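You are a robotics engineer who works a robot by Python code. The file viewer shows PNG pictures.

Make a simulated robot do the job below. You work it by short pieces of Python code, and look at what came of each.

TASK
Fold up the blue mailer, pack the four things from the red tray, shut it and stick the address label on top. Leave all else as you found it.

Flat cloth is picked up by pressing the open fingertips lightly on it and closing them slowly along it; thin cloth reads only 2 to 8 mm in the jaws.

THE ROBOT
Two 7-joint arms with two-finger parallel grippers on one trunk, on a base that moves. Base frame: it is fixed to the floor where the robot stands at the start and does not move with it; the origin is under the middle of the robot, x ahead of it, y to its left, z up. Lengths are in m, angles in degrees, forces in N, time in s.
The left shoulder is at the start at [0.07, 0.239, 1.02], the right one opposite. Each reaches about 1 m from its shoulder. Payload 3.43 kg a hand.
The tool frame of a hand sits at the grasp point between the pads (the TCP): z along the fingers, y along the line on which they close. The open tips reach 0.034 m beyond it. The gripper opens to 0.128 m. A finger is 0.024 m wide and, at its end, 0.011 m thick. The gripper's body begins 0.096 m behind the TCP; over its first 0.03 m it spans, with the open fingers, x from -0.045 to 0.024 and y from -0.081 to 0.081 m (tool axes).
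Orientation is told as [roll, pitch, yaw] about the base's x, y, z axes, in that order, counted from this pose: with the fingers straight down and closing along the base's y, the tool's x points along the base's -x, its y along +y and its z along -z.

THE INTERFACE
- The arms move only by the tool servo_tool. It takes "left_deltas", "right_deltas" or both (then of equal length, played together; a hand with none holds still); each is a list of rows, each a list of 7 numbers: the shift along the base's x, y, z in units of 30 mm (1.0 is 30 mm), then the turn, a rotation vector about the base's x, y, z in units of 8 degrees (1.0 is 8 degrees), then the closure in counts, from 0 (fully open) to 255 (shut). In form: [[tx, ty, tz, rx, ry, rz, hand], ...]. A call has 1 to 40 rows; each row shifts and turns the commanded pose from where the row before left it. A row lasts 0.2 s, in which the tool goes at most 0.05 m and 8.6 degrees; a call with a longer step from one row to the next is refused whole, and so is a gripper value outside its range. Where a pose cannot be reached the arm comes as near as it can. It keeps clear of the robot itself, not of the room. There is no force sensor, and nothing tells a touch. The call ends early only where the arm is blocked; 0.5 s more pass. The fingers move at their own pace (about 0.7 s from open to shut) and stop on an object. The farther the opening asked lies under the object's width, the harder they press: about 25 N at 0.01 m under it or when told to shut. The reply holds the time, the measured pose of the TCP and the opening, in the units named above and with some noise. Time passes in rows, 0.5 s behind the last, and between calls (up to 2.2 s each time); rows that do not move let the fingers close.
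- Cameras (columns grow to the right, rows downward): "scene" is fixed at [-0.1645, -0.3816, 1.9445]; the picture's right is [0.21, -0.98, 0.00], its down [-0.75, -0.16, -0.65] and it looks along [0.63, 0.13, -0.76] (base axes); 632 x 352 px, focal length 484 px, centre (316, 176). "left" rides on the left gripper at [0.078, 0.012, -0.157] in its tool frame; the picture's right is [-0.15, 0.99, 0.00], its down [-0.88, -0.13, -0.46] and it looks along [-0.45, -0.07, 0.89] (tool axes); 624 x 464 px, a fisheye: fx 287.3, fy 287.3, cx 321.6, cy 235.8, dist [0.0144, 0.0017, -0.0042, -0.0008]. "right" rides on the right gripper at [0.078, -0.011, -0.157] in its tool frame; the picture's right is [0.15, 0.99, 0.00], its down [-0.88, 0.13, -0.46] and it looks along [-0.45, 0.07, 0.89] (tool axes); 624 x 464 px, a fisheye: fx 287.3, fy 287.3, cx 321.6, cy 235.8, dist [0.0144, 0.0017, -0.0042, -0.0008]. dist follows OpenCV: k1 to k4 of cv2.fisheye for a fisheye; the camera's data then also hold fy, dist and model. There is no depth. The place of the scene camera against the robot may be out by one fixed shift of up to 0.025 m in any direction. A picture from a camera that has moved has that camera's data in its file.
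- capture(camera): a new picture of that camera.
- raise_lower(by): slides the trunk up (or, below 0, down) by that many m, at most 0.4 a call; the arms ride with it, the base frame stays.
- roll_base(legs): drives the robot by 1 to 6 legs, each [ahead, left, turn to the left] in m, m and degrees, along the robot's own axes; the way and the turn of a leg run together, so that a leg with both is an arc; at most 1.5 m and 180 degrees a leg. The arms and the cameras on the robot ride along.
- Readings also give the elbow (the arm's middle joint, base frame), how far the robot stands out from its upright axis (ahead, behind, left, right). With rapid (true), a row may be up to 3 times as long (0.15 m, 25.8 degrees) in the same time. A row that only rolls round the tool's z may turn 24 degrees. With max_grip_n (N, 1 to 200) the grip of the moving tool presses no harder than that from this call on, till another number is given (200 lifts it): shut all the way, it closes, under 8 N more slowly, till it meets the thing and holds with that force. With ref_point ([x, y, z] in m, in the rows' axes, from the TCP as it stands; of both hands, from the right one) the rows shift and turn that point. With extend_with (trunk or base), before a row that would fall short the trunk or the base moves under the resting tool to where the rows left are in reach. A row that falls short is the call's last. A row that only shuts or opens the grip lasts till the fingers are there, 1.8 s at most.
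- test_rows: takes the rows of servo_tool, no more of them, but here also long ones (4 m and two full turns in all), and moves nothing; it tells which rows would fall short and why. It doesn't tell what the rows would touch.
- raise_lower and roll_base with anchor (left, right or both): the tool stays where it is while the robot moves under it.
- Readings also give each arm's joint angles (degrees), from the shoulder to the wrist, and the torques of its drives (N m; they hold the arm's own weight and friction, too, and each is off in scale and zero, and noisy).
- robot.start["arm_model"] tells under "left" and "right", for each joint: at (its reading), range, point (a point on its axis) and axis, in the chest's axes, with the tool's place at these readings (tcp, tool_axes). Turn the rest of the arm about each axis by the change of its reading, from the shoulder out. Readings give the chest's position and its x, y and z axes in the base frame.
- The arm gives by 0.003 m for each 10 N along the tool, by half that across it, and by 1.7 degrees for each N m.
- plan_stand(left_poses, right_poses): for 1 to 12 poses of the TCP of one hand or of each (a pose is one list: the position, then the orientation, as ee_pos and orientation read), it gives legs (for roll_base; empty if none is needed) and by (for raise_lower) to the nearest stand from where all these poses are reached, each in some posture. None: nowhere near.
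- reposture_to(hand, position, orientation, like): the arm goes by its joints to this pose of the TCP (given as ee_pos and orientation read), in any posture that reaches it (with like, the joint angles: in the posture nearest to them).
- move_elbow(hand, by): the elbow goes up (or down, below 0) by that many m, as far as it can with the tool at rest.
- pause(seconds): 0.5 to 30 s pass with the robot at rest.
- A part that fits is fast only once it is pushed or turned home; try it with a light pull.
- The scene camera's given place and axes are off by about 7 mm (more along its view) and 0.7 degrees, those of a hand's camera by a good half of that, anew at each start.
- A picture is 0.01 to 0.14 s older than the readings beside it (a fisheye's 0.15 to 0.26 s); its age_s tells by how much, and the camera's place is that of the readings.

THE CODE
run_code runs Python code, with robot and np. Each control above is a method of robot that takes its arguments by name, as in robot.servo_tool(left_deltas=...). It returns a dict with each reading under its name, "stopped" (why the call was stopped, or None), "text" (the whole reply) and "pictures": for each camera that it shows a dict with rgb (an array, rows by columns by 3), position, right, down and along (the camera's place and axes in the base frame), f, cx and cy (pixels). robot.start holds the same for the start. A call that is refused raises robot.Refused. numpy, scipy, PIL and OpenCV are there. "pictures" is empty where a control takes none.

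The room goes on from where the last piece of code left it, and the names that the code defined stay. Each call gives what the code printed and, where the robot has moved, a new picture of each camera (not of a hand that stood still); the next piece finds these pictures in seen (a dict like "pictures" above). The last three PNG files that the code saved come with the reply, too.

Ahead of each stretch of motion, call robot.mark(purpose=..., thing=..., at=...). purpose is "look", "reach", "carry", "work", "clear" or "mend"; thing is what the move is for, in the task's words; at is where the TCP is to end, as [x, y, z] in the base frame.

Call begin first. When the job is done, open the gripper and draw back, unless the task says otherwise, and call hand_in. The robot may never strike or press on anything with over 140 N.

Request:
begin()

```text
The code runs in /workdir/runs/start0.
t: 0.0
left_ee_pos: [0.5225, -0.0151, 1.0354]
left_orientation: [0.1, 0.1, 0.0]
left_finger_gap: 0.1279
left_joint angles: [103.6, 11.1, -67.9, 94.1, -73.8, 112.9, -91.1]
left_joint torques: [27.08, -0.97, 10.2, -3.12, -0.32, -0.11, -0.02]
left_elbow: [0.483, 0.2934, 1.1326]
right_ee_pos: [0.3555, -0.4862, 1.0129]
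right_orientation: [0.1, 0.1, 0.0]
right_finger_gap: 0.1281
right_joint angles: [15.0, 110.5, 9.4, 121.3, -59.7, 99.7, -147.2]
right_joint torques: [6.77, 23.71, 7.73, -6.04, 0.28, -0.17, -0.01]
right_elbow: [0.0625, -0.6376, 1.1747]
trunk travel left (down, up): [-0.5, 0.44]
robot x, y, heading: [0.0015, -0.0011, -0.1]
stands out: [0.583, 0.299, 0.363, 0.726]
chest position: [0.0033, -0.0017, 1.0192]
chest axes: [[1.0, 0.0, -0.0031], [0.0, 1.0, 0.0019], [0.0031, -0.0019, 1.0]]
at 0 s; pictures: scene, right, left
```

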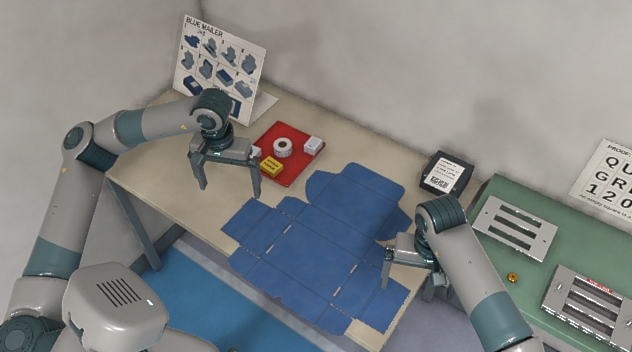

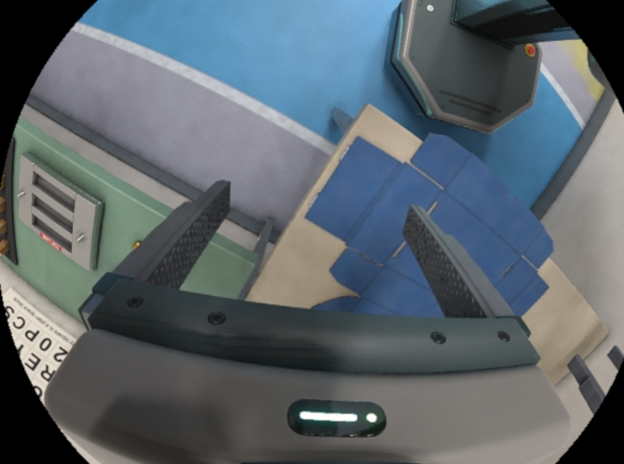

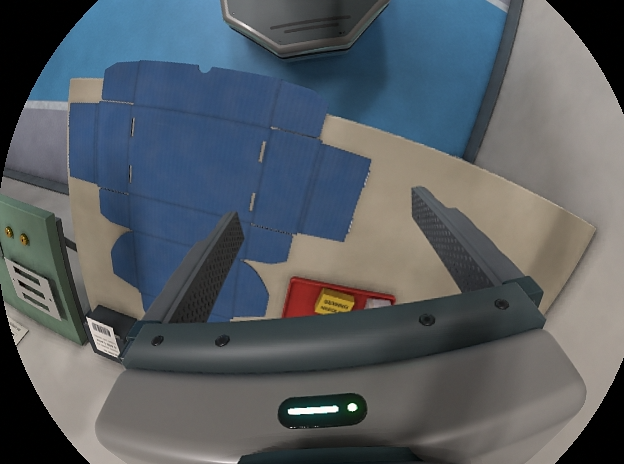

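```python
import cv2, json
from PIL import Image
s=robot.start
print(s.keys())
for k,v in s.items():
    if k!='pictures': print(k, v)
for c,p in s['pictures'].items():
    print(c,{k:(v if k!='rgb' else v.shape) for k,v in p.items()})
def save(img,name,crop=None,sc=3):
    if crop: img=img[crop[1]:crop[3],crop[0]:crop[2]]
    Image.fromarray(cv2.resize(img,None,fx=sc,fy=sc,interpolation=cv2.INTER_CUBIC)).save(name)
P0=s['pictures']
save(P0['scene']['rgb'],'a.png',(160,0,300,140),7)
save(P0['scene']['rgb'],'b.png',(200,100,500,352),4)
save(P0['left']['rgb'],'c.png',(50,40,450,370),3)
```

```text
dict_keys(['stopped', 'text', 't', 'left_ee_pos', 'left_orientation', 'left_finger_gap', 'left_joint angles', 'left_joint torques', 'left_elbow', 'right_ee_pos', 'right_orientation', 'right_finger_gap', 'right_joint angles', 'right_joint torques', 'right_elbow', 'trunk travel left (down, up)', 'robot x, y, heading', 'stands out', 'chest position', 'chest axes', 'pictures', 'arm_model'])
stopped None
text t: 0.0
left_ee_pos: [0.5225, -0.0151, 1.0354]
left_orientation: [0.1, 0.1, 0.0]
left_finger_gap: 0.1279
left_joint angles: [103.6, 11.1, -67.9, 94.1, -73.8, 112.9, -91.1]
left_joint torques: [27.08, -0.97, 10.2, -3.12, -0.32, -0.11, -0.02]
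left_elbow: [0.483, 0.2934, 1.1326]
right_ee_pos: [0.3555, -0.4862, 1.0129]
right_orientation: [0.1, 0.1, 0.0]
right_finger_gap: 0.1281
right_joint angles: [15.0, 110.5, 9.4, 121.3, -59.7, 99.7, -147.2]
right_joint torques: [6.77, 23.71, 7.73, -6.04, 0.28, -0.17, -0.01]
right_elbow: [0.0625, -0.6376, 1.1747]
trunk travel left (down, up): [-0.5, 0.44]
robot x, y, heading: [0.0015, -0.0011, -0.1]
stands out: [0.583, 0.299, 0.363, 0.726]
chest position: [0.0033, -0.0017, 1.0192]
chest axes: [[1.0, 0.0, -0.0031], [0.0, 1.0, 0.0019], [0.0031, -0.0019, 1.0]]
t 0.0
left_ee_pos [0.5225, -0.0151, 1.0354]
left_orientation [0.1, 0.1, 0.0]
left_finger_gap 0.1279
left_joint angles [103.6, 11.1, -67.9, 94.1, -73.8, 112.9, -91.1]
left_joint torques [27.08, -0.97, 10.2, -3.12, -0.32, -0.11, -0.02]
left_elbow [0.483, 0.2934, 1.1326]
right_ee_pos [0.3555, -0.4862, 1.0129]
right_orientation [0.1, 0.1, 0.0]
right_finger_gap 0.1281
right_joint angles [15.0, 110.5, 9.4, 121.3, -59.7, 99.7, -147.2]
right_joint torques [6.77, 23.71, 7.73, -6.04, 0.28, -0.17, -0.01]
right_elbow [0.0625, -0.6376, 1.1747]
trunk travel left (down, up) [-0.5, 0.44]
robot x, y, heading [0.0015, -0.0011, -0.1]
stands out [0.583, 0.299, 0.363, 0.726]
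chest position [0.0033, -0.0017, 1.0192]
chest axes [[1.0, 0.0, -0.0031], [0.0, 1.0, 0.0019], [0.0031, -0.0019, 1.0]]
arm_model {'left': {'at': [103.61, 11.14, -67.9, 94.11, -73.76, 112.91, -91.1], 'range': [[-66.0, 170.0], [-23.0, 147.0], [-147.0, 147.0], [2.0, 144.0], [-164.0, 164.0], [-115.0, 115.0], [-172.0, 172.0]], 'point': [[0.0669, 0.1652, 0.0003], [0.0669, 0.2414, 0.0001], [0.1893, 0.2663, 0.0301], [0.4778, 0.2947, 0.1135], [0.5108, 0.1998, 0.1642], [0.5144, -0.0107, 0.2539], [0.5147, -0.0109, 0.1989]], 'axis': [[0.0, -1.0, 0.0019], [-0.2382, 0.0018, 0.9712], [-0.9529, -0.1937, -0.2334], [0.2913, -0.3707, -0.8819], [-0.0159, 0.9199, -0.3919], [0.9998, 0.0194, 0.005], [-0.005, 0.0029, 1.0]], 'slides': [False, False, False, False, False, False, False], 'tcp': [0.5156, -0.0114, 0.0179], 'tool_axes': [[-1.0, -0.0001, -0.005], [-0.0001, 1.0, -0.0029], [0.005, -0.0029, -1.0]]}, 'right': {'at': [15.03, 110.48, 9.43, 121.26, -59.71, 99.73, -147.16], 'range': [[-66.0, 170.0], [-23.0, 147.0], [-147.0, 147.0], [2.0, 144.0], [-164.0, 164.0], [-115.0, 115.0], [-172.0, 172.0]], 'point': [[0.0669, -0.1614, 0.0009], [0.0669, -0.2375, 0.001], [0.0551, -0.3578, 0.0446], [0.0573, -0.6367, 0.1597], [0.1592, -0.6041, 0.1946], [0.3485, -0.4816, 0.2338], [0.3488, -0.4817, 0.1788]], 'axis': [[0.0, -1.0, 0.0019], [-0.965, -0.0005, -0.2623], [-0.0918, -0.9361, 0.3394], [-0.4006, 0.3468, 0.8481], [0.8269, 0.5355, 0.1716], [-0.5428, 0.8398, -0.005], [0.0049, -0.0028, -1.0]], 'slides': [False, False, False, False, False, False, False], 'tcp': [0.3497, -0.4822, -0.0022], 'tool_axes': [[-1.0, -0.0006, -0.0049], [-0.0006, 1.0, -0.0028], [0.0049, -0.0028, -1.0]]}}
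scene {'position': array([-0.1645, -0.3816,  1.9445]), 'right': array([ 0.2056, -0.9786,  0.    ]), 'down': array([-0.7472, -0.1569, -0.6458]), 'along': array([ 0.632 ,  0.1327, -0.7635]), 'f': 483.6, 'cx': 316.0, 'cy': 176.0, 'age_s': 0.076, 'rgb': (352, 632, 3)}
right {'position': array([ 0.2775, -0.497 ,  1.1699]), 'right': array([-0.1485,  0.9889,  0.002 ]), 'down': array([0.8806, 0.1313, 0.4553]), 'along': array([ 0.45  ,  0.0695, -0.8903]), 'f': 287.3, 'cx': 321.6, 'cy': 235.8, 'fy': 287.3, 'dist': array([ 0.0144,  0.0017, -0.0042, -0.0008]), 'model': 'fisheye', 'age_s': 0.205, 'rgb': (464, 624, 3)}
left {'position': array([ 0.4447, -0.0044,  1.1914]), 'right': array([ 1.462e-01,  9.892e-01, -9.000e-04]), 'down': array([ 0.881 , -0.1297,  0.4551]), 'along': array([ 0.4501, -0.0673, -0.8905]), 'f': 287.3, 'cx': 321.6, 'cy': 235.8, 'fy': 287.3, 'dist': array([ 0.0144,  0.0017, -0.0042, -0.0008]), 'model': 'fisheye', 'age_s': 0.235, 'rgb': (464, 624, 3)}
at 0 s; pictures: a.png, b.png, c.png
```

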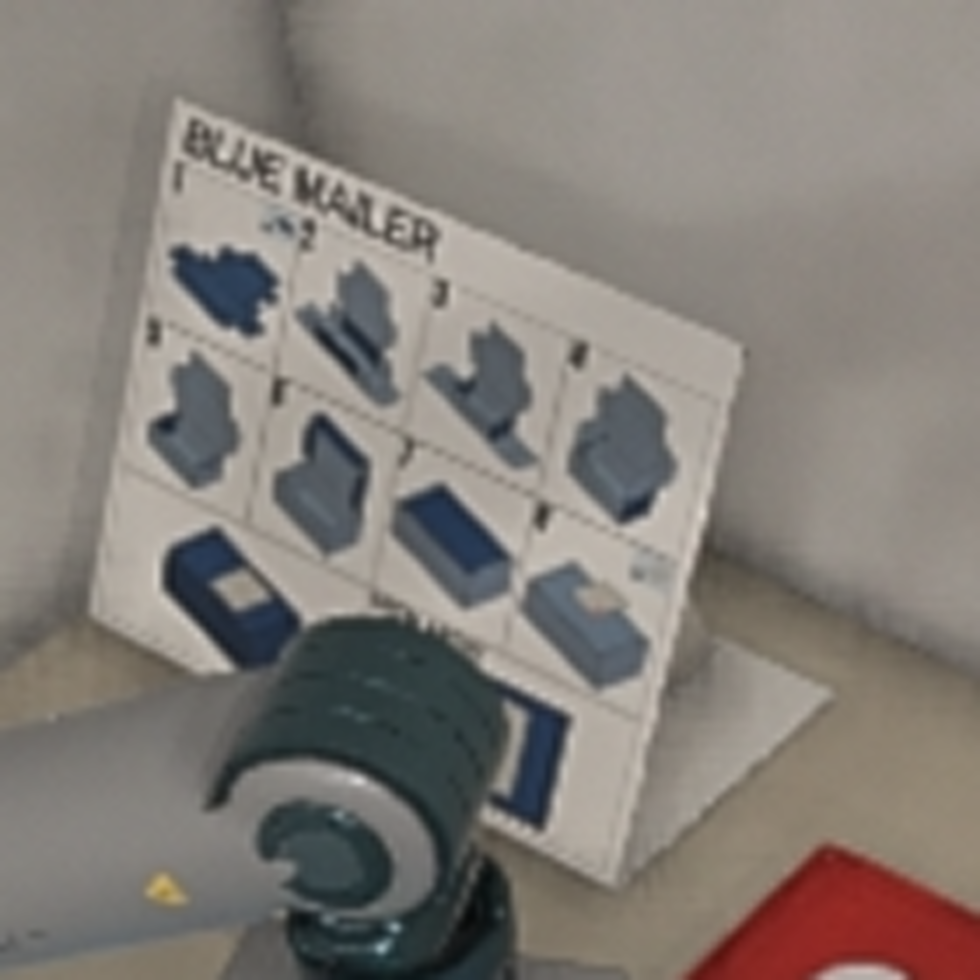

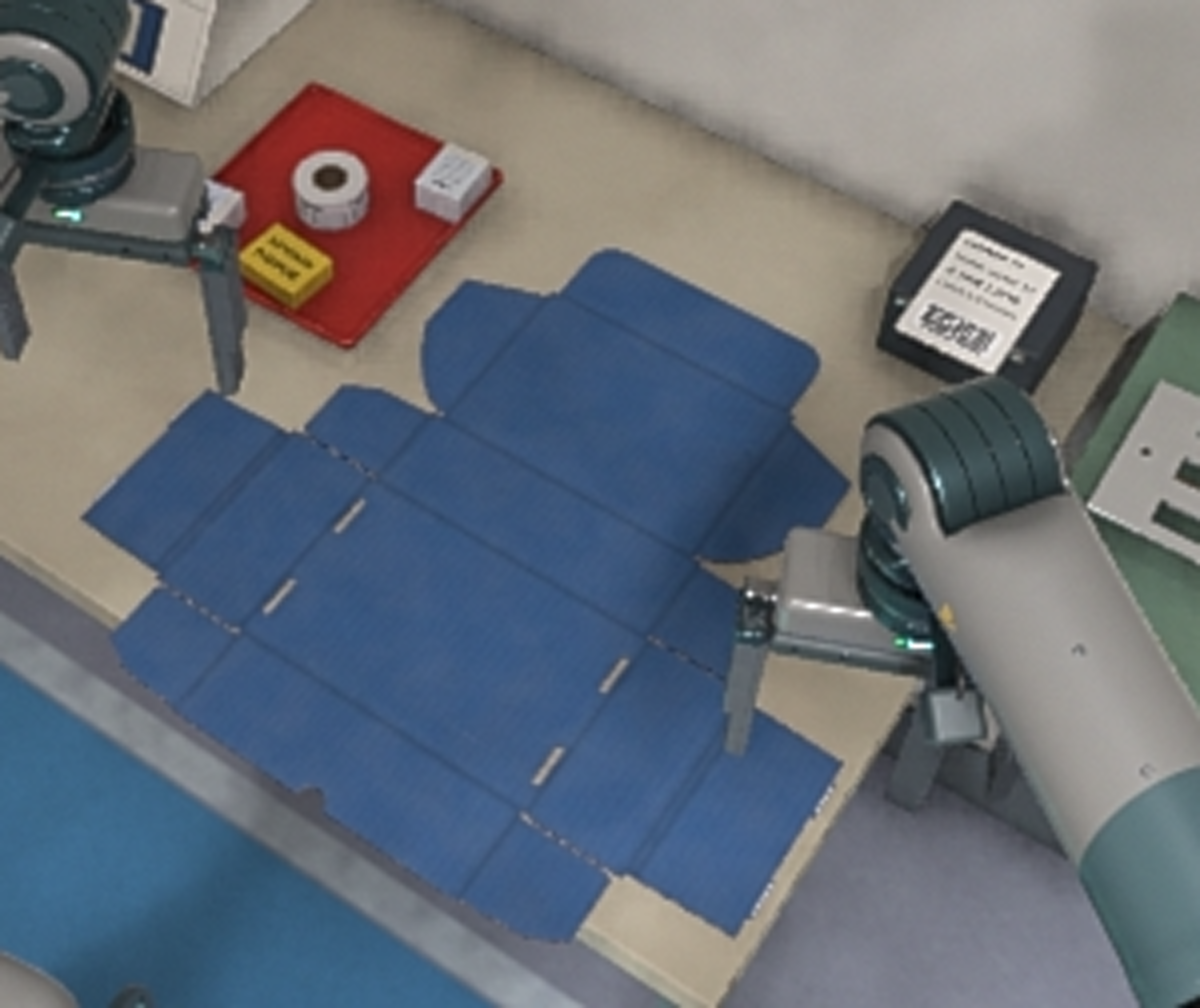

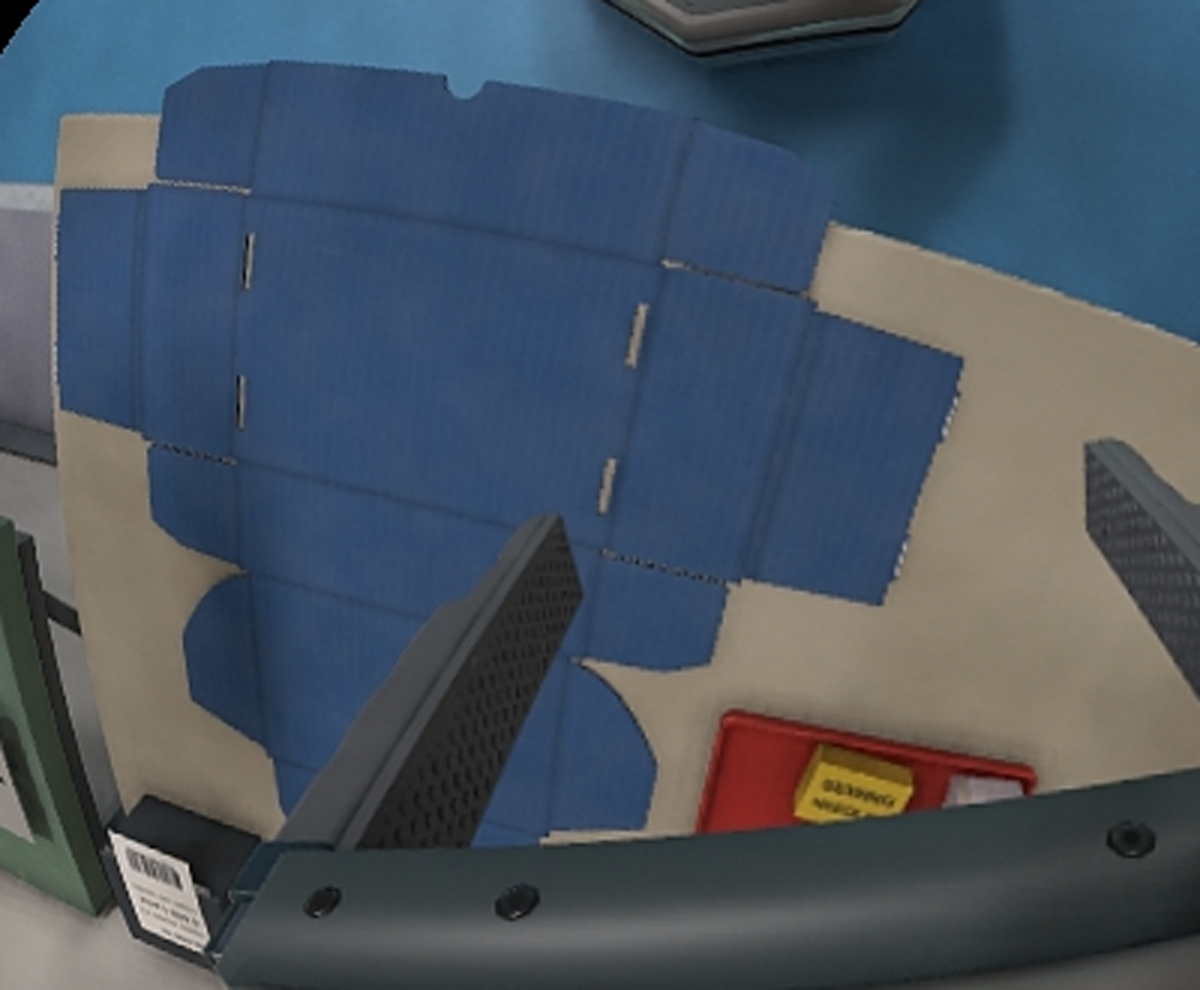

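```python
from scipy.spatial.transform import Rotation as Rot
from scipy.optimize import least_squares
np.set_printoptions(precision=4,suppress=True,linewidth=150)
def camR(p): return np.array([p['right'],p['down'],p['along']],float)
def proj(p,X):
    X=np.atleast_2d(np.array(X,float)); c=(X-p['position'])@camR(p).T
    if p.get('model')=='fisheye':
        r=np.hypot(c[:,0],c[:,1]); th=np.arctan2(r,c[:,2]); k=p['dist']
        td=th*(1+k[0]*th**2+k[1]*th**4+k[2]*th**6+k[3]*th**8)
        s_=td/np.maximum(r,1e-9)
        return np.c_[p['cx']+p['f']*c[:,0]*s_,p['cy']+p['fy']*c[:,1]*s_]
    return np.c_[p['cx']+p['f']*c[:,0]/c[:,2],p['cy']+p['f']*c[:,1]/c[:,2]]
def ray(p,uv):
    x=(uv[0]-p['cx'])/p['f']; y=(uv[1]-p['cy'])/p['f']
    if p.get('model')=='fisheye':
        td=np.hypot(x,y); th=td;k=p['dist']
        for _ in range(20): th=td/(1+k[0]*th**2+k[1]*th**4+k[2]*th**6+k[3]*th**8)
        d=np.array([x/td*np.sin(th),y/td*np.sin(th),np.cos(th)])
    else: d=np.array([x,y,1.]); d/=np.linalg.norm(d)
    d=d@camR(p); return d/np.linalg.norm(d)
def onz(p,uv,z):
    d=ray(p,uv); return p['position']+d*(z-p['position'][2])/d[2]
def tri(obs):
    A=np.zeros((3,3));b=np.zeros(3)
    for p,uv in obs:
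        d=ray(p,uv);M=np.eye(3)-np.outer(d,d);A+=M;b+=M@p['position']
    X=np.linalg.solve(A,b)
    return X,[np.round(proj(p,X)[0]-uv,1) for p,uv in obs]
def unc(uv,crop,sc): return ((uv[0]+.5)/sc-.5+crop[0],(uv[1]+.5)/sc-.5+crop[1])
save(P0['right']['rgb'],'c.png',(280,90,620,340),4)
S=lambda u,v:unc((u,v),(200,100),4)
L=lambda u,v:unc((u,v),(50,40),3)
pairs={'slotL near':(S(280,596),L(637,335)),'slotL far':(S(349,515),L(607,485)),'slotR near':(S(548,766),L(249,260)),'slotR far':(S(613,676),L(241,402)),
'Lwing near':(S(83,517),L(963,358)),'Lwing far':(S(211,390),L(882,604)),'Rwing near':(S(735,937),L(60,190)),'Rwing far':(S(841,764),L(61,408)),'notch':(S(313,790),L(466,98))}
for k,(a,b) in pairs.items(): print(k,*tri([(P0['scene'],a),(P0['left'],b)]))
```

```text
slotL near [ 0.5074 -0.1042  0.7811] [array([-1.4,  1.1]), array([-1.8,  2.8])]
slotL far [ 0.5816 -0.1359  0.7819] [array([-1.1,  1.4]), array([-1.2,  3.1])]
slotR near [ 0.4177 -0.3106  0.7804] [array([-1.5,  1.6]), array([-1.4,  3.2])]
slotR far [ 0.4923 -0.3428  0.7808] [array([-1. ,  1.5]), array([-0.9,  2.7])]
Lwing near [0.5381 0.0487 0.7915] [array([-1.2,  0.4]), array([-2.1,  1.5])]
Lwing far [ 0.6755 -0.0037  0.7746] [array([-1. ,  1.4]), array([-1.1,  3. ])]
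Rwing near [ 0.3275 -0.444   0.7828] [array([-1.4,  1.6]), array([-1.2,  2.7])]
Rwing far [ 0.4572 -0.4991  0.7823] [array([-1. ,  1.8]), array([-0.7,  2.7])]
notch [ 0.3723 -0.1644  0.7801] [array([-1.2,  0.7]), array([-1.5,  2. ])]
at 0 s; pictures: c.png
```

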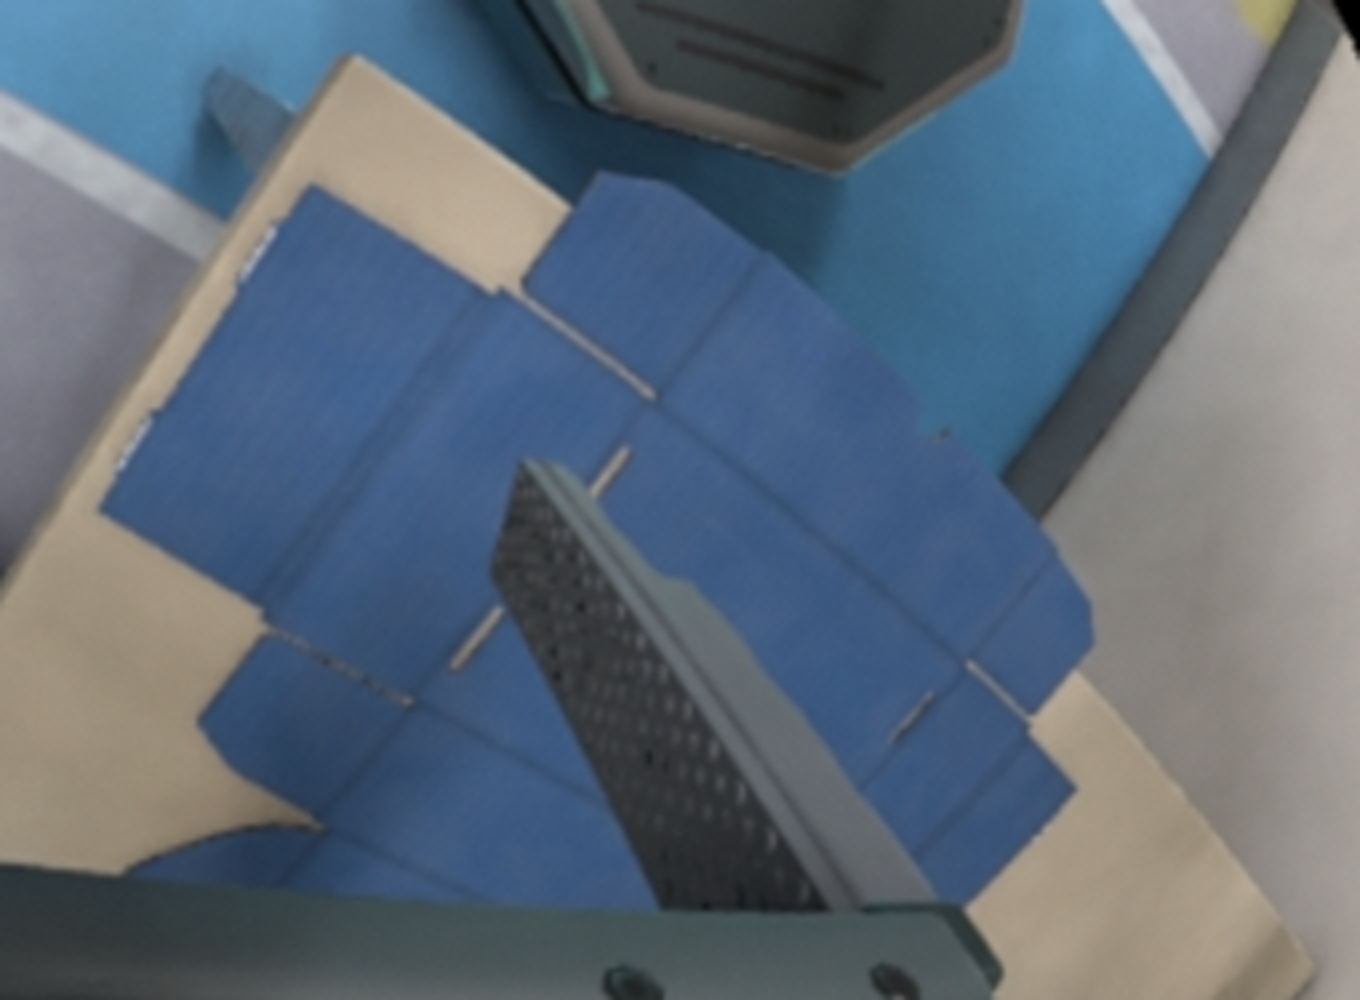

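```python
R_=lambda u,v:unc((u,v),(280,90),4)
pr={'slotL near':(R_(913,717),L(637,335)),'Lwing near':(R_(1077,790),L(963,358)),'Rwing near':(R_(313,184),L(60,190)),'Rwing far':(R_(99,511),L(61,408)),
'FR corner':(R_(655,399),L(250,191)),'BR corner':(R_(413,703),L(236,461)),'FL corner':(R_(967,662),L(664,262)),'table corner':(R_(355,55),L(62,116)),'Rlid':(R_(322,826),L(246,573)),'frontR':(R_(766,251),L(270,61))}
for k,(a,b) in pr.items(): print(k,*tri([(P0['right'],a),(P0['left'],b)]))
def ortho(p,z,c,ang,ext,res=0.0007,grid=0.05):
    # view with u axis (angle ang) up, v (left) to the left ; ext=(umin,umax,vmin,vmax)
    a=np.radians(ang);U=np.array([np.cos(a),np.sin(a),0]);V=np.array([-np.sin(a),np.cos(a),0])
    us=np.arange(ext[1],ext[0],-res);vs=np.arange(ext[3],ext[2],-res)
    X=np.array([c[0],c[1],z])+us[:,None,None]*U+vs[None,:,None]*V
    uv=proj(p,X.reshape(-1,3)).reshape(len(us),len(vs),2).astype(np.float32)
    im=cv2.remap(p['rgb'],uv[...,0],uv[...,1],cv2.INTER_CUBIC)
    im=np.ascontiguousarray(im)
    if grid:
        for g in np.arange(np.ceil(ext[0]/grid)*grid,ext[1],grid):
            r=int(round((ext[1]-g)/res));cv2.line(im,(0,r),(12,r),(255,255,0),1);cv2.putText(im,'%d'%round(g*1000),(14,r+4),0,0.4,(255,255,0),1)
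            for h in np.arange(np.ceil(ext[2]/grid)*grid,ext[3],grid):
                q=int(round((ext[3]-h)/res));cv2.circle(im,(q,r),1,(255,255,0),-1)
        for h in np.arange(np.ceil(ext[2]/grid)*grid,ext[3],grid):
            q=int(round((ext[3]-h)/res));cv2.line(im,(q,0),(q,12),(255,255,0),1);cv2.putText(im,'%d'%round(h*1000),(q-12,24),0,0.4,(255,255,0),1)
    return im
for n,c in zip('abc',['scene','left','right']):
    Image.fromarray(ortho(P0[c],0.78,(0.5,-0.223),-23.3,(-0.25,0.5,-0.4,0.45))).save(n+'.png')
```

```text
slotL near [ 0.4998 -0.1002  0.7757] [array([-1.2,  2.2]), array([ 0.5, -3.3])]
Lwing near [0.5346 0.0556 0.776 ] [array([-1.2,  2. ]), array([ 0.6, -3.5])]
Rwing near [ 0.3205 -0.4416  0.7795] [array([-0.9,  1.8]), array([ 0.1, -1.5])]
Rwing far [ 0.451  -0.497   0.7784] [array([-0.6,  1.3]), array([ 0.2, -1.2])]
FR corner [ 0.3741 -0.2964  0.7764] [array([-1. ,  1.8]), array([ 0.2, -2. ])]
BR corner [ 0.5187 -0.3584  0.777 ] [array([-0.7,  1.6]), array([ 0.3, -1.6])]
FL corner [ 0.467  -0.0805  0.7742] [array([-1.3,  2.1]), array([ 0.5, -3.3])]
table corner [ 0.2743 -0.4345  0.7732] [array([-0.9,  1.7]), array([ 0. , -1.4])]
Rlid [ 0.5878 -0.3822  0.7779] [array([-0.8,  1.9]), array([ 0.4, -1.9])]
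frontR [ 0.3088 -0.2679  0.7765] [array([-1.3,  2. ]), array([ 0.1, -2.3])]
at 0 s; pictures: a.png, b.png, c.png
```

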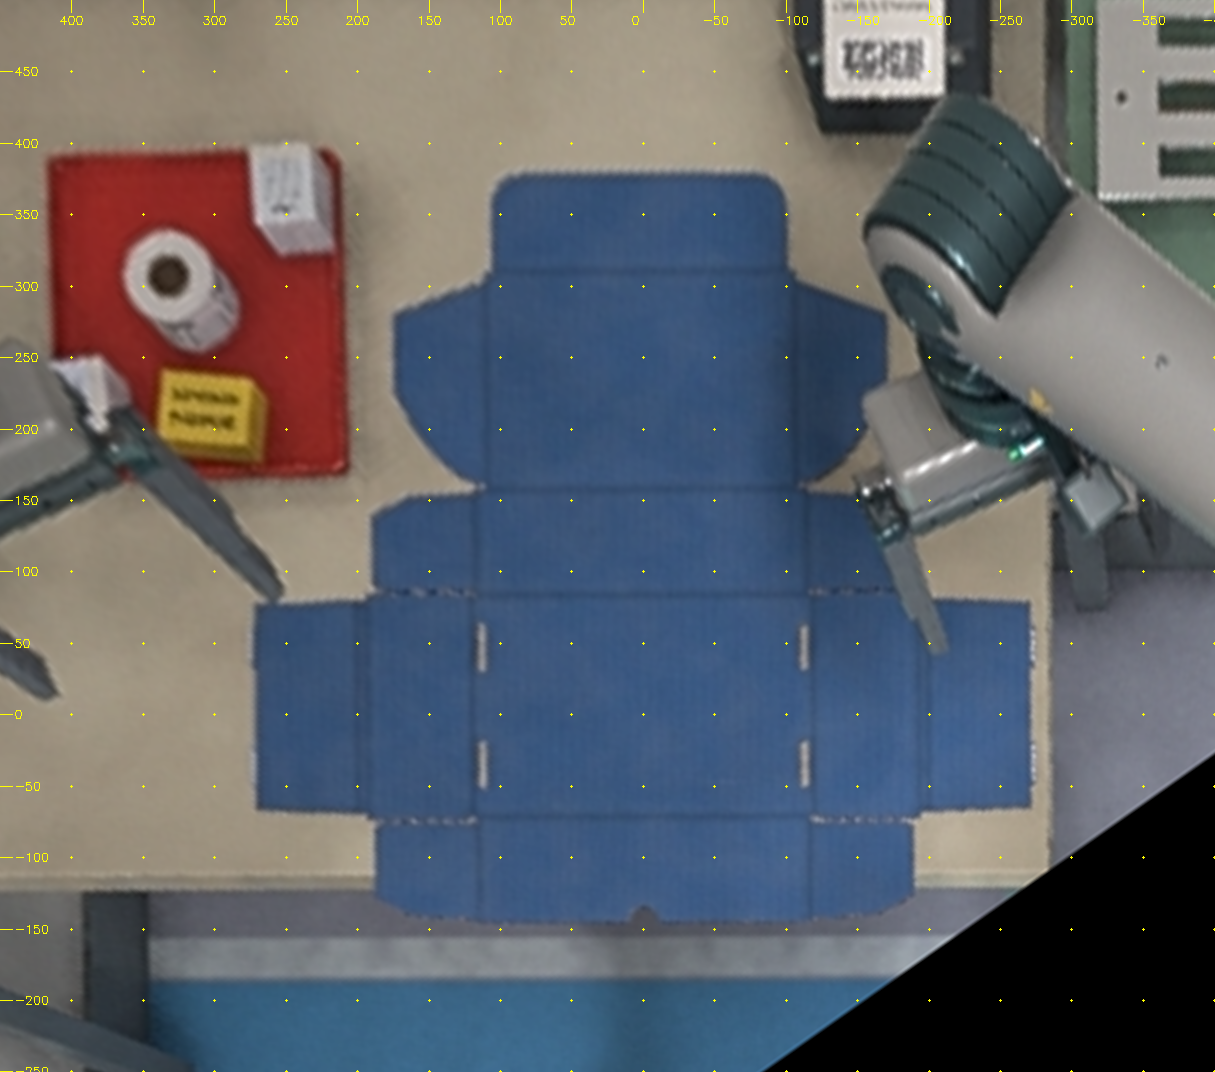

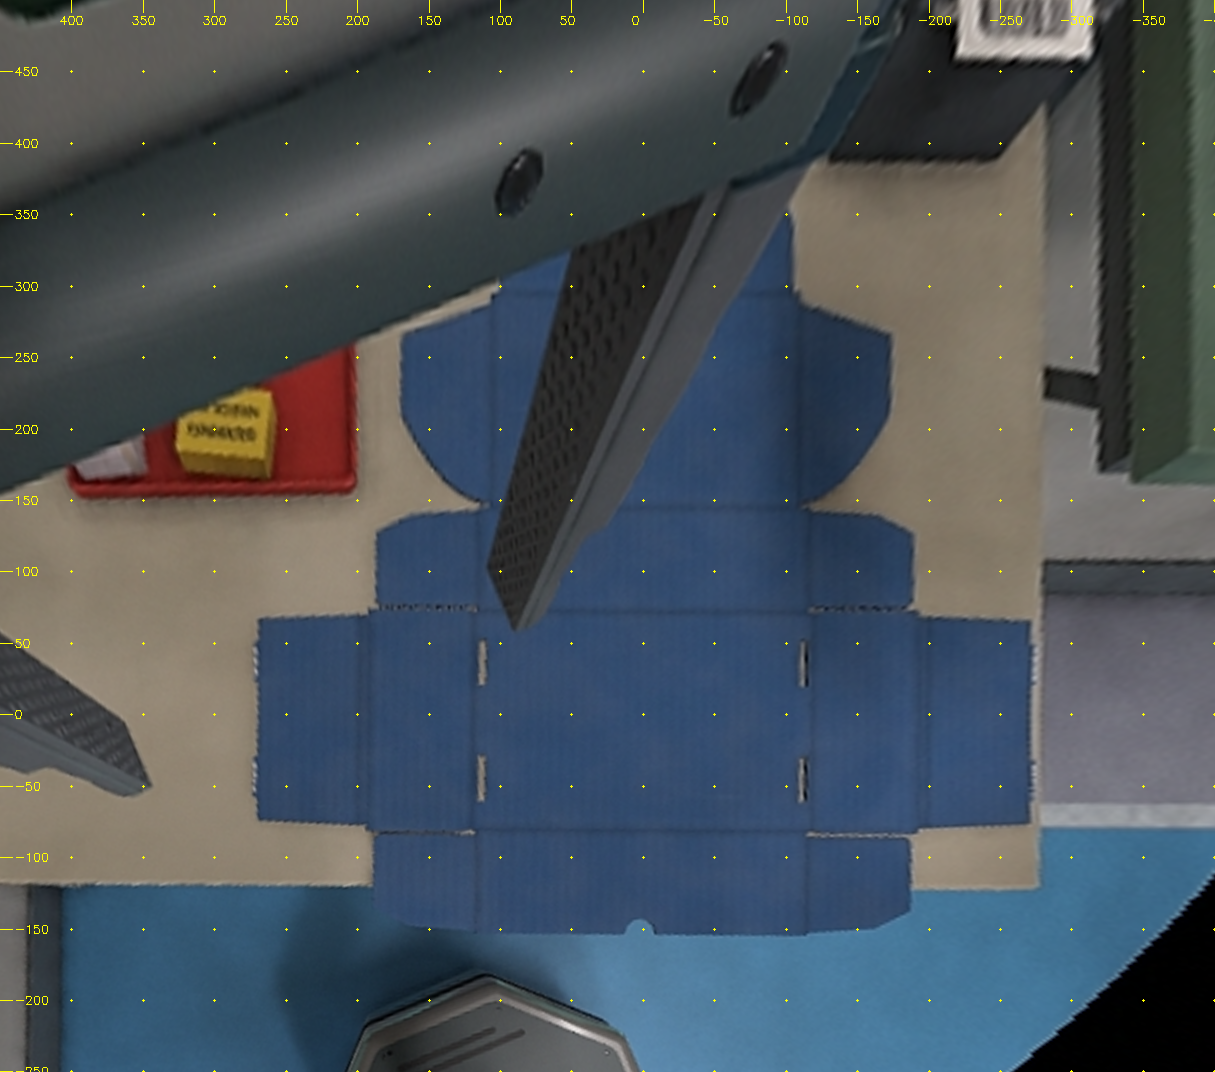

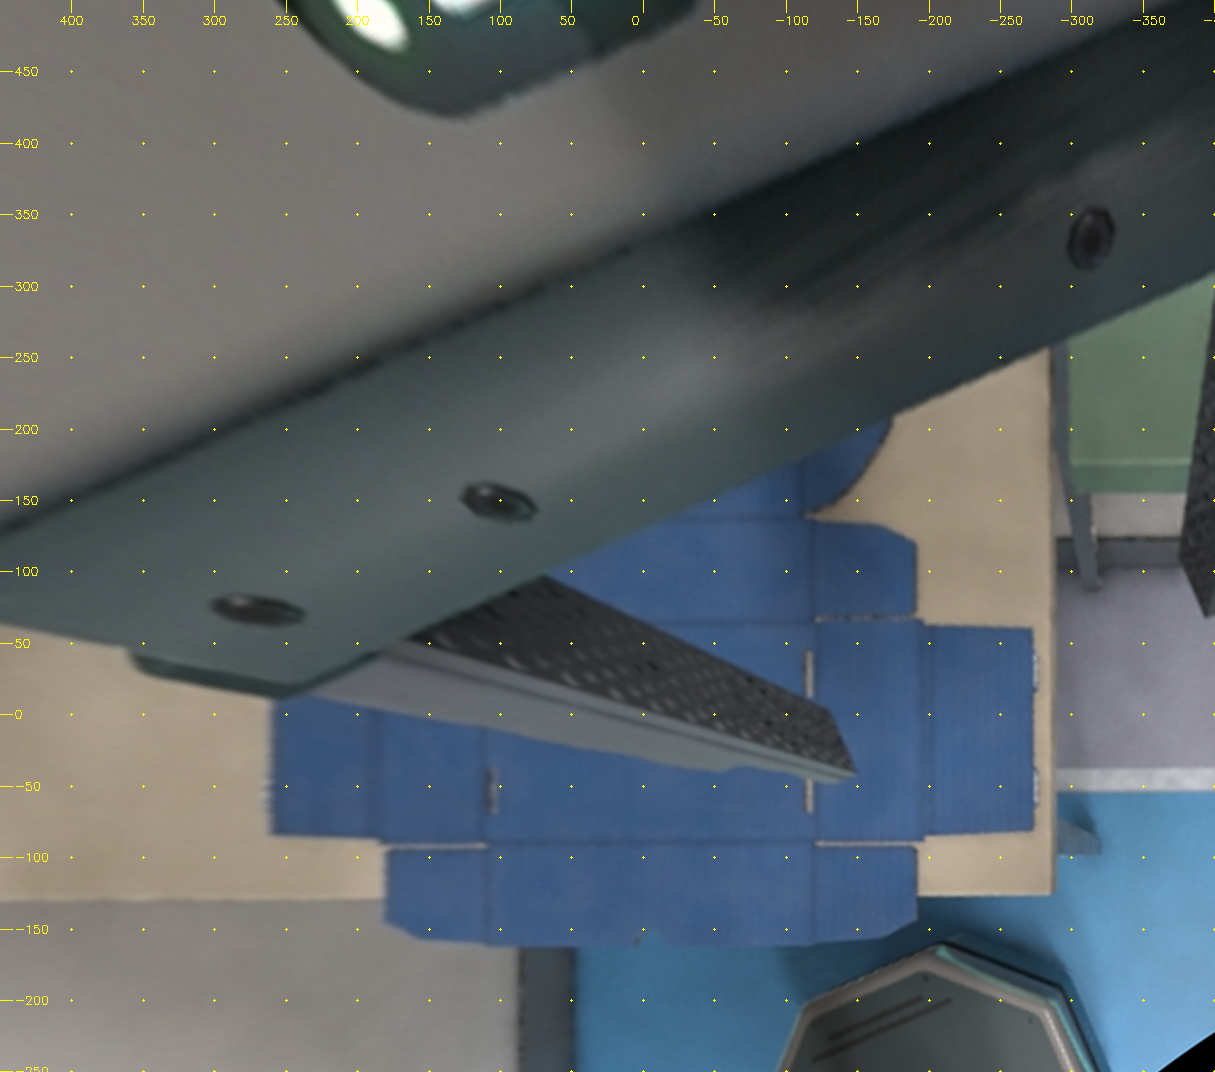

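```python
import time,datetime
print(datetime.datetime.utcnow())
def capavg(c,n=4):
    ps=[]
    for i in range(n):
        r=robot.capture(camera=c); ps.append(r['pictures'][c])
    p=dict(ps[-1]); p['rgb']=np.mean([q['rgb'].astype(float) for q in ps],0).round().astype(np.uint8)
    for k in ['position','right','down','along']: p[k]=np.mean([q[k] for q in ps],0)
    return p,r
pl,r=capavg('left'); print(r['text'])
pr_,r=capavg('right'); print(r['text'])
ps,r=capavg('scene')
im=np.hstack([cv2.resize(pl['rgb'][170:340,130:270],None,fx=5,fy=5,interpolation=cv2.INTER_CUBIC),cv2.resize(pl['rgb'][170:340,400:540],None,fx=5,fy=5,interpolation=cv2.INTER_CUBIC)])
Image.fromarray(im).save('a.png')
save(ps['rgb'],'b.png',(170,90,290,210),8)
save(ps['rgb'],'c.png',(370,130,632,352),4)
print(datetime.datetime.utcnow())
```

```text
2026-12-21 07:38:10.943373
taken
taken
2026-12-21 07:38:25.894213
at 0 s; pictures: a.png, b.png, c.png
```

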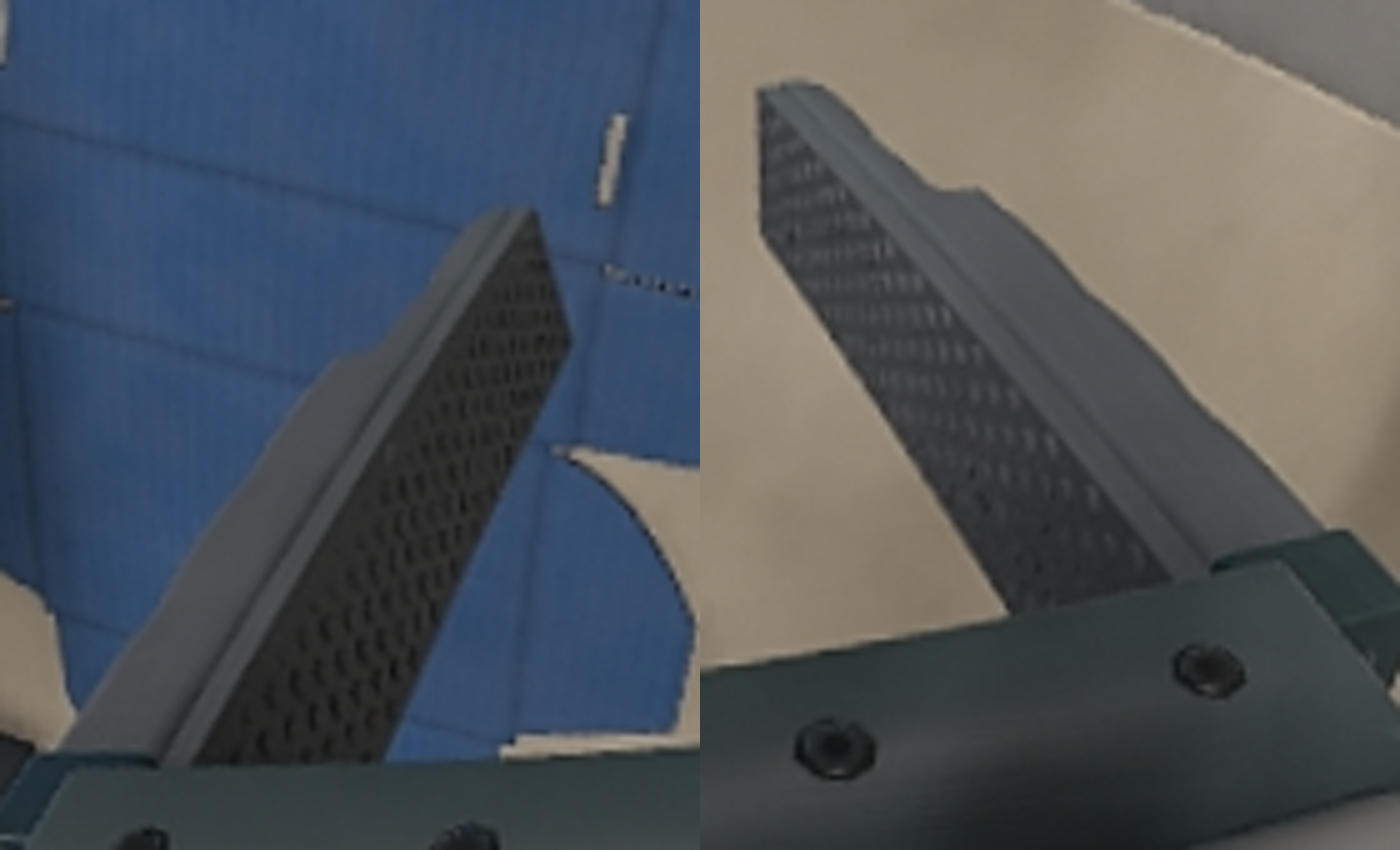

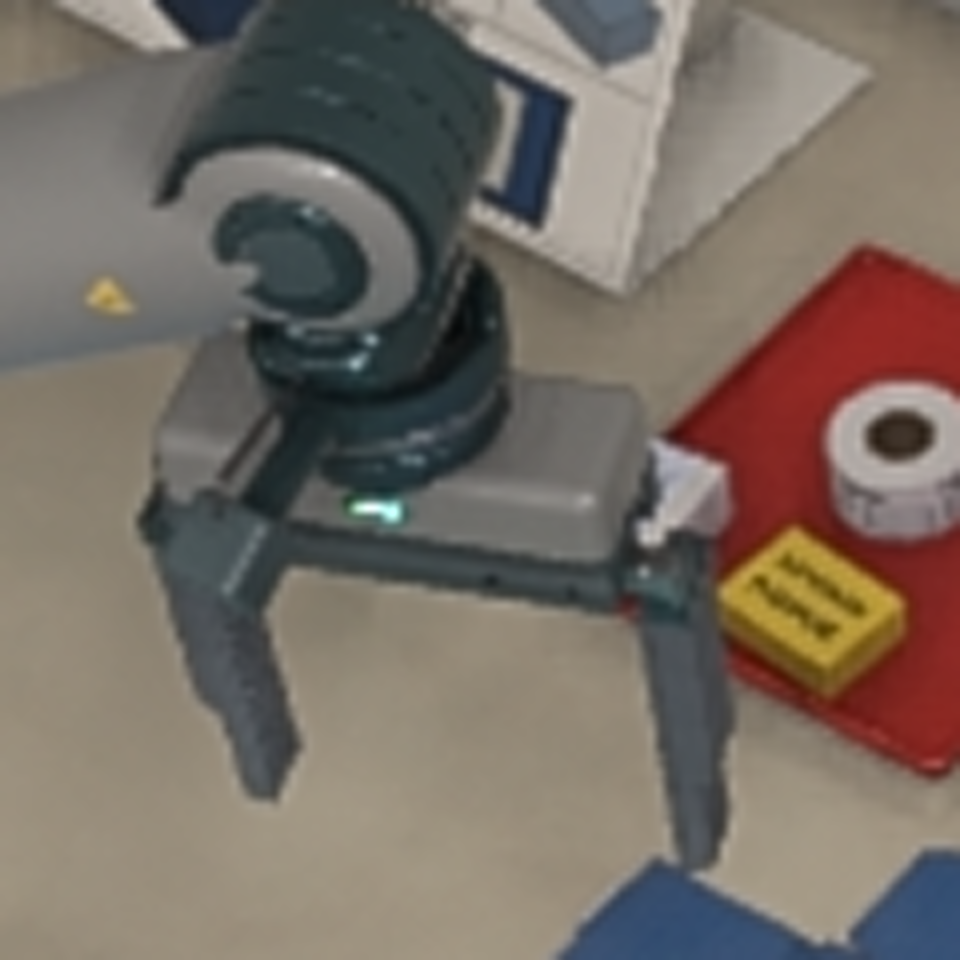

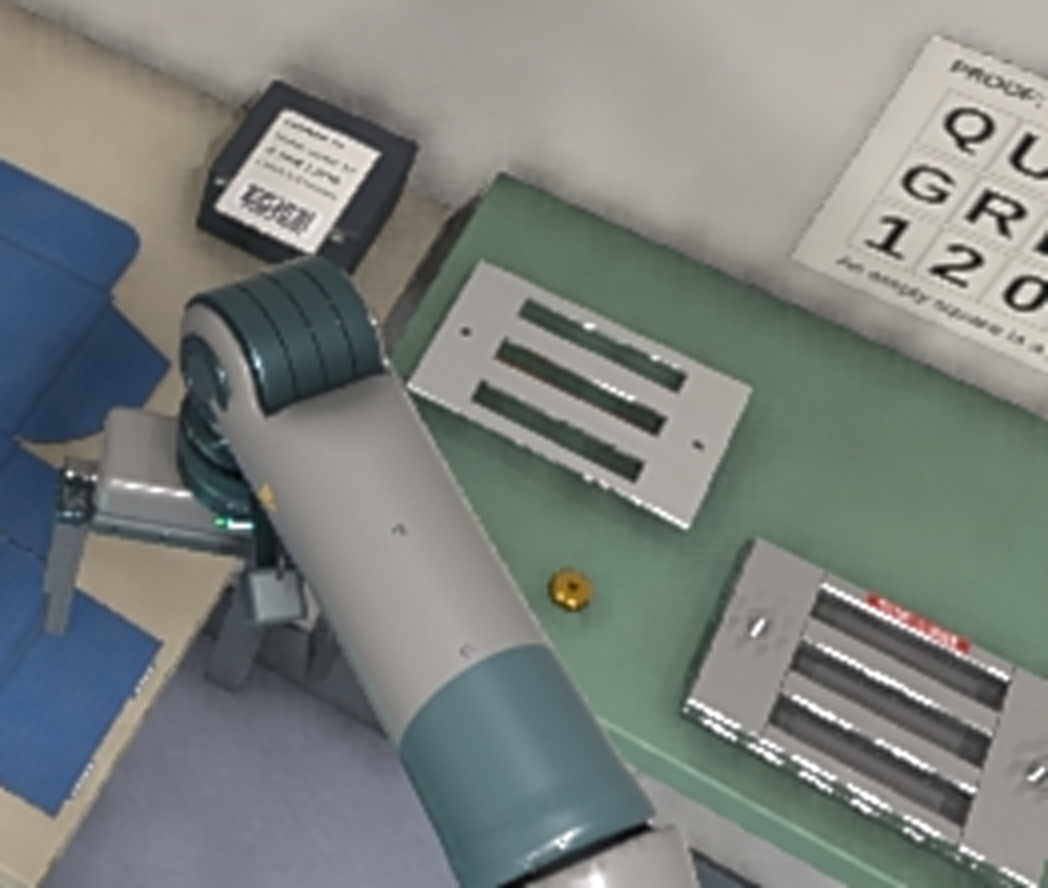

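```python
def oriR(o): return Rot.from_euler('xyz',o,degrees=True).as_matrix()@np.diag([-1.,1,-1])
def Rori(R): return Rot.from_matrix(R@np.diag([-1.,1,-1])).as_euler('xyz',degrees=True)
def enh(im,g=2.2):
    f=im.astype(float); m=cv2.GaussianBlur(f,(0,0),12); return np.clip(m*1.3+(f-m)*g,0,255).astype(np.uint8)
Image.fromarray(enh(ortho(pl,0.777,(0.496,-0.2195),-23.3,(-0.17,0.31,-0.02,0.29),res=0.0004,grid=0.02))).save('a.png')
Image.fromarray(enh(ortho(pl,0.777,(0.496,-0.2195),-23.3,(-0.17,0.31,-0.3,0.02),res=0.0004,grid=0.02))).save('b.png')
for nm,p in (('left',pl),('right',pr_)):
    R=oriR(s[nm+'_orientation']);t=np.array(s[nm+'_ee_pos'])
    pts=np.array([[sx*0.012,sy*0.064,0.034] for sy in(-1,1) for sx in (1,-1)])
    print(nm,proj(p,t+pts@R.T), (p['position']-t)@R)
im=np.hstack([cv2.resize(pr_['rgb'][170:230,190:250],None,fx=10,fy=10,interpolation=cv2.INTER_CUBIC),cv2.resize(pr_['rgb'][195:255,390:450],None,fx=10,fy=10,interpolation=cv2.INTER_CUBIC)])
Image.fromarray(im).save('c.png')
print([unc(x,(130,170),5) for x in [(533,208),(574,340)]],[unc((x[0]-700,x[1]),(400,170),5) for x in [(757,90),(761,233)]])
```

```text
left [[234.252  210.0097]
 [242.5607 238.6889]
 [410.0423 185.7421]
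 [410.8059 216.5117]] [ 0.0781  0.011  -0.1558]
right [[233.3991 185.2999]
 [232.5476 215.9199]
 [408.3261 209.9872]
 [400.0068 238.544 ]] [ 0.0783 -0.0105 -0.1569]
[(236.2, 211.2), (244.4, 237.6)] [(411.0, 187.6), (411.8, 216.2)]
at 0 s; pictures: a.png, b.png, c.png
```

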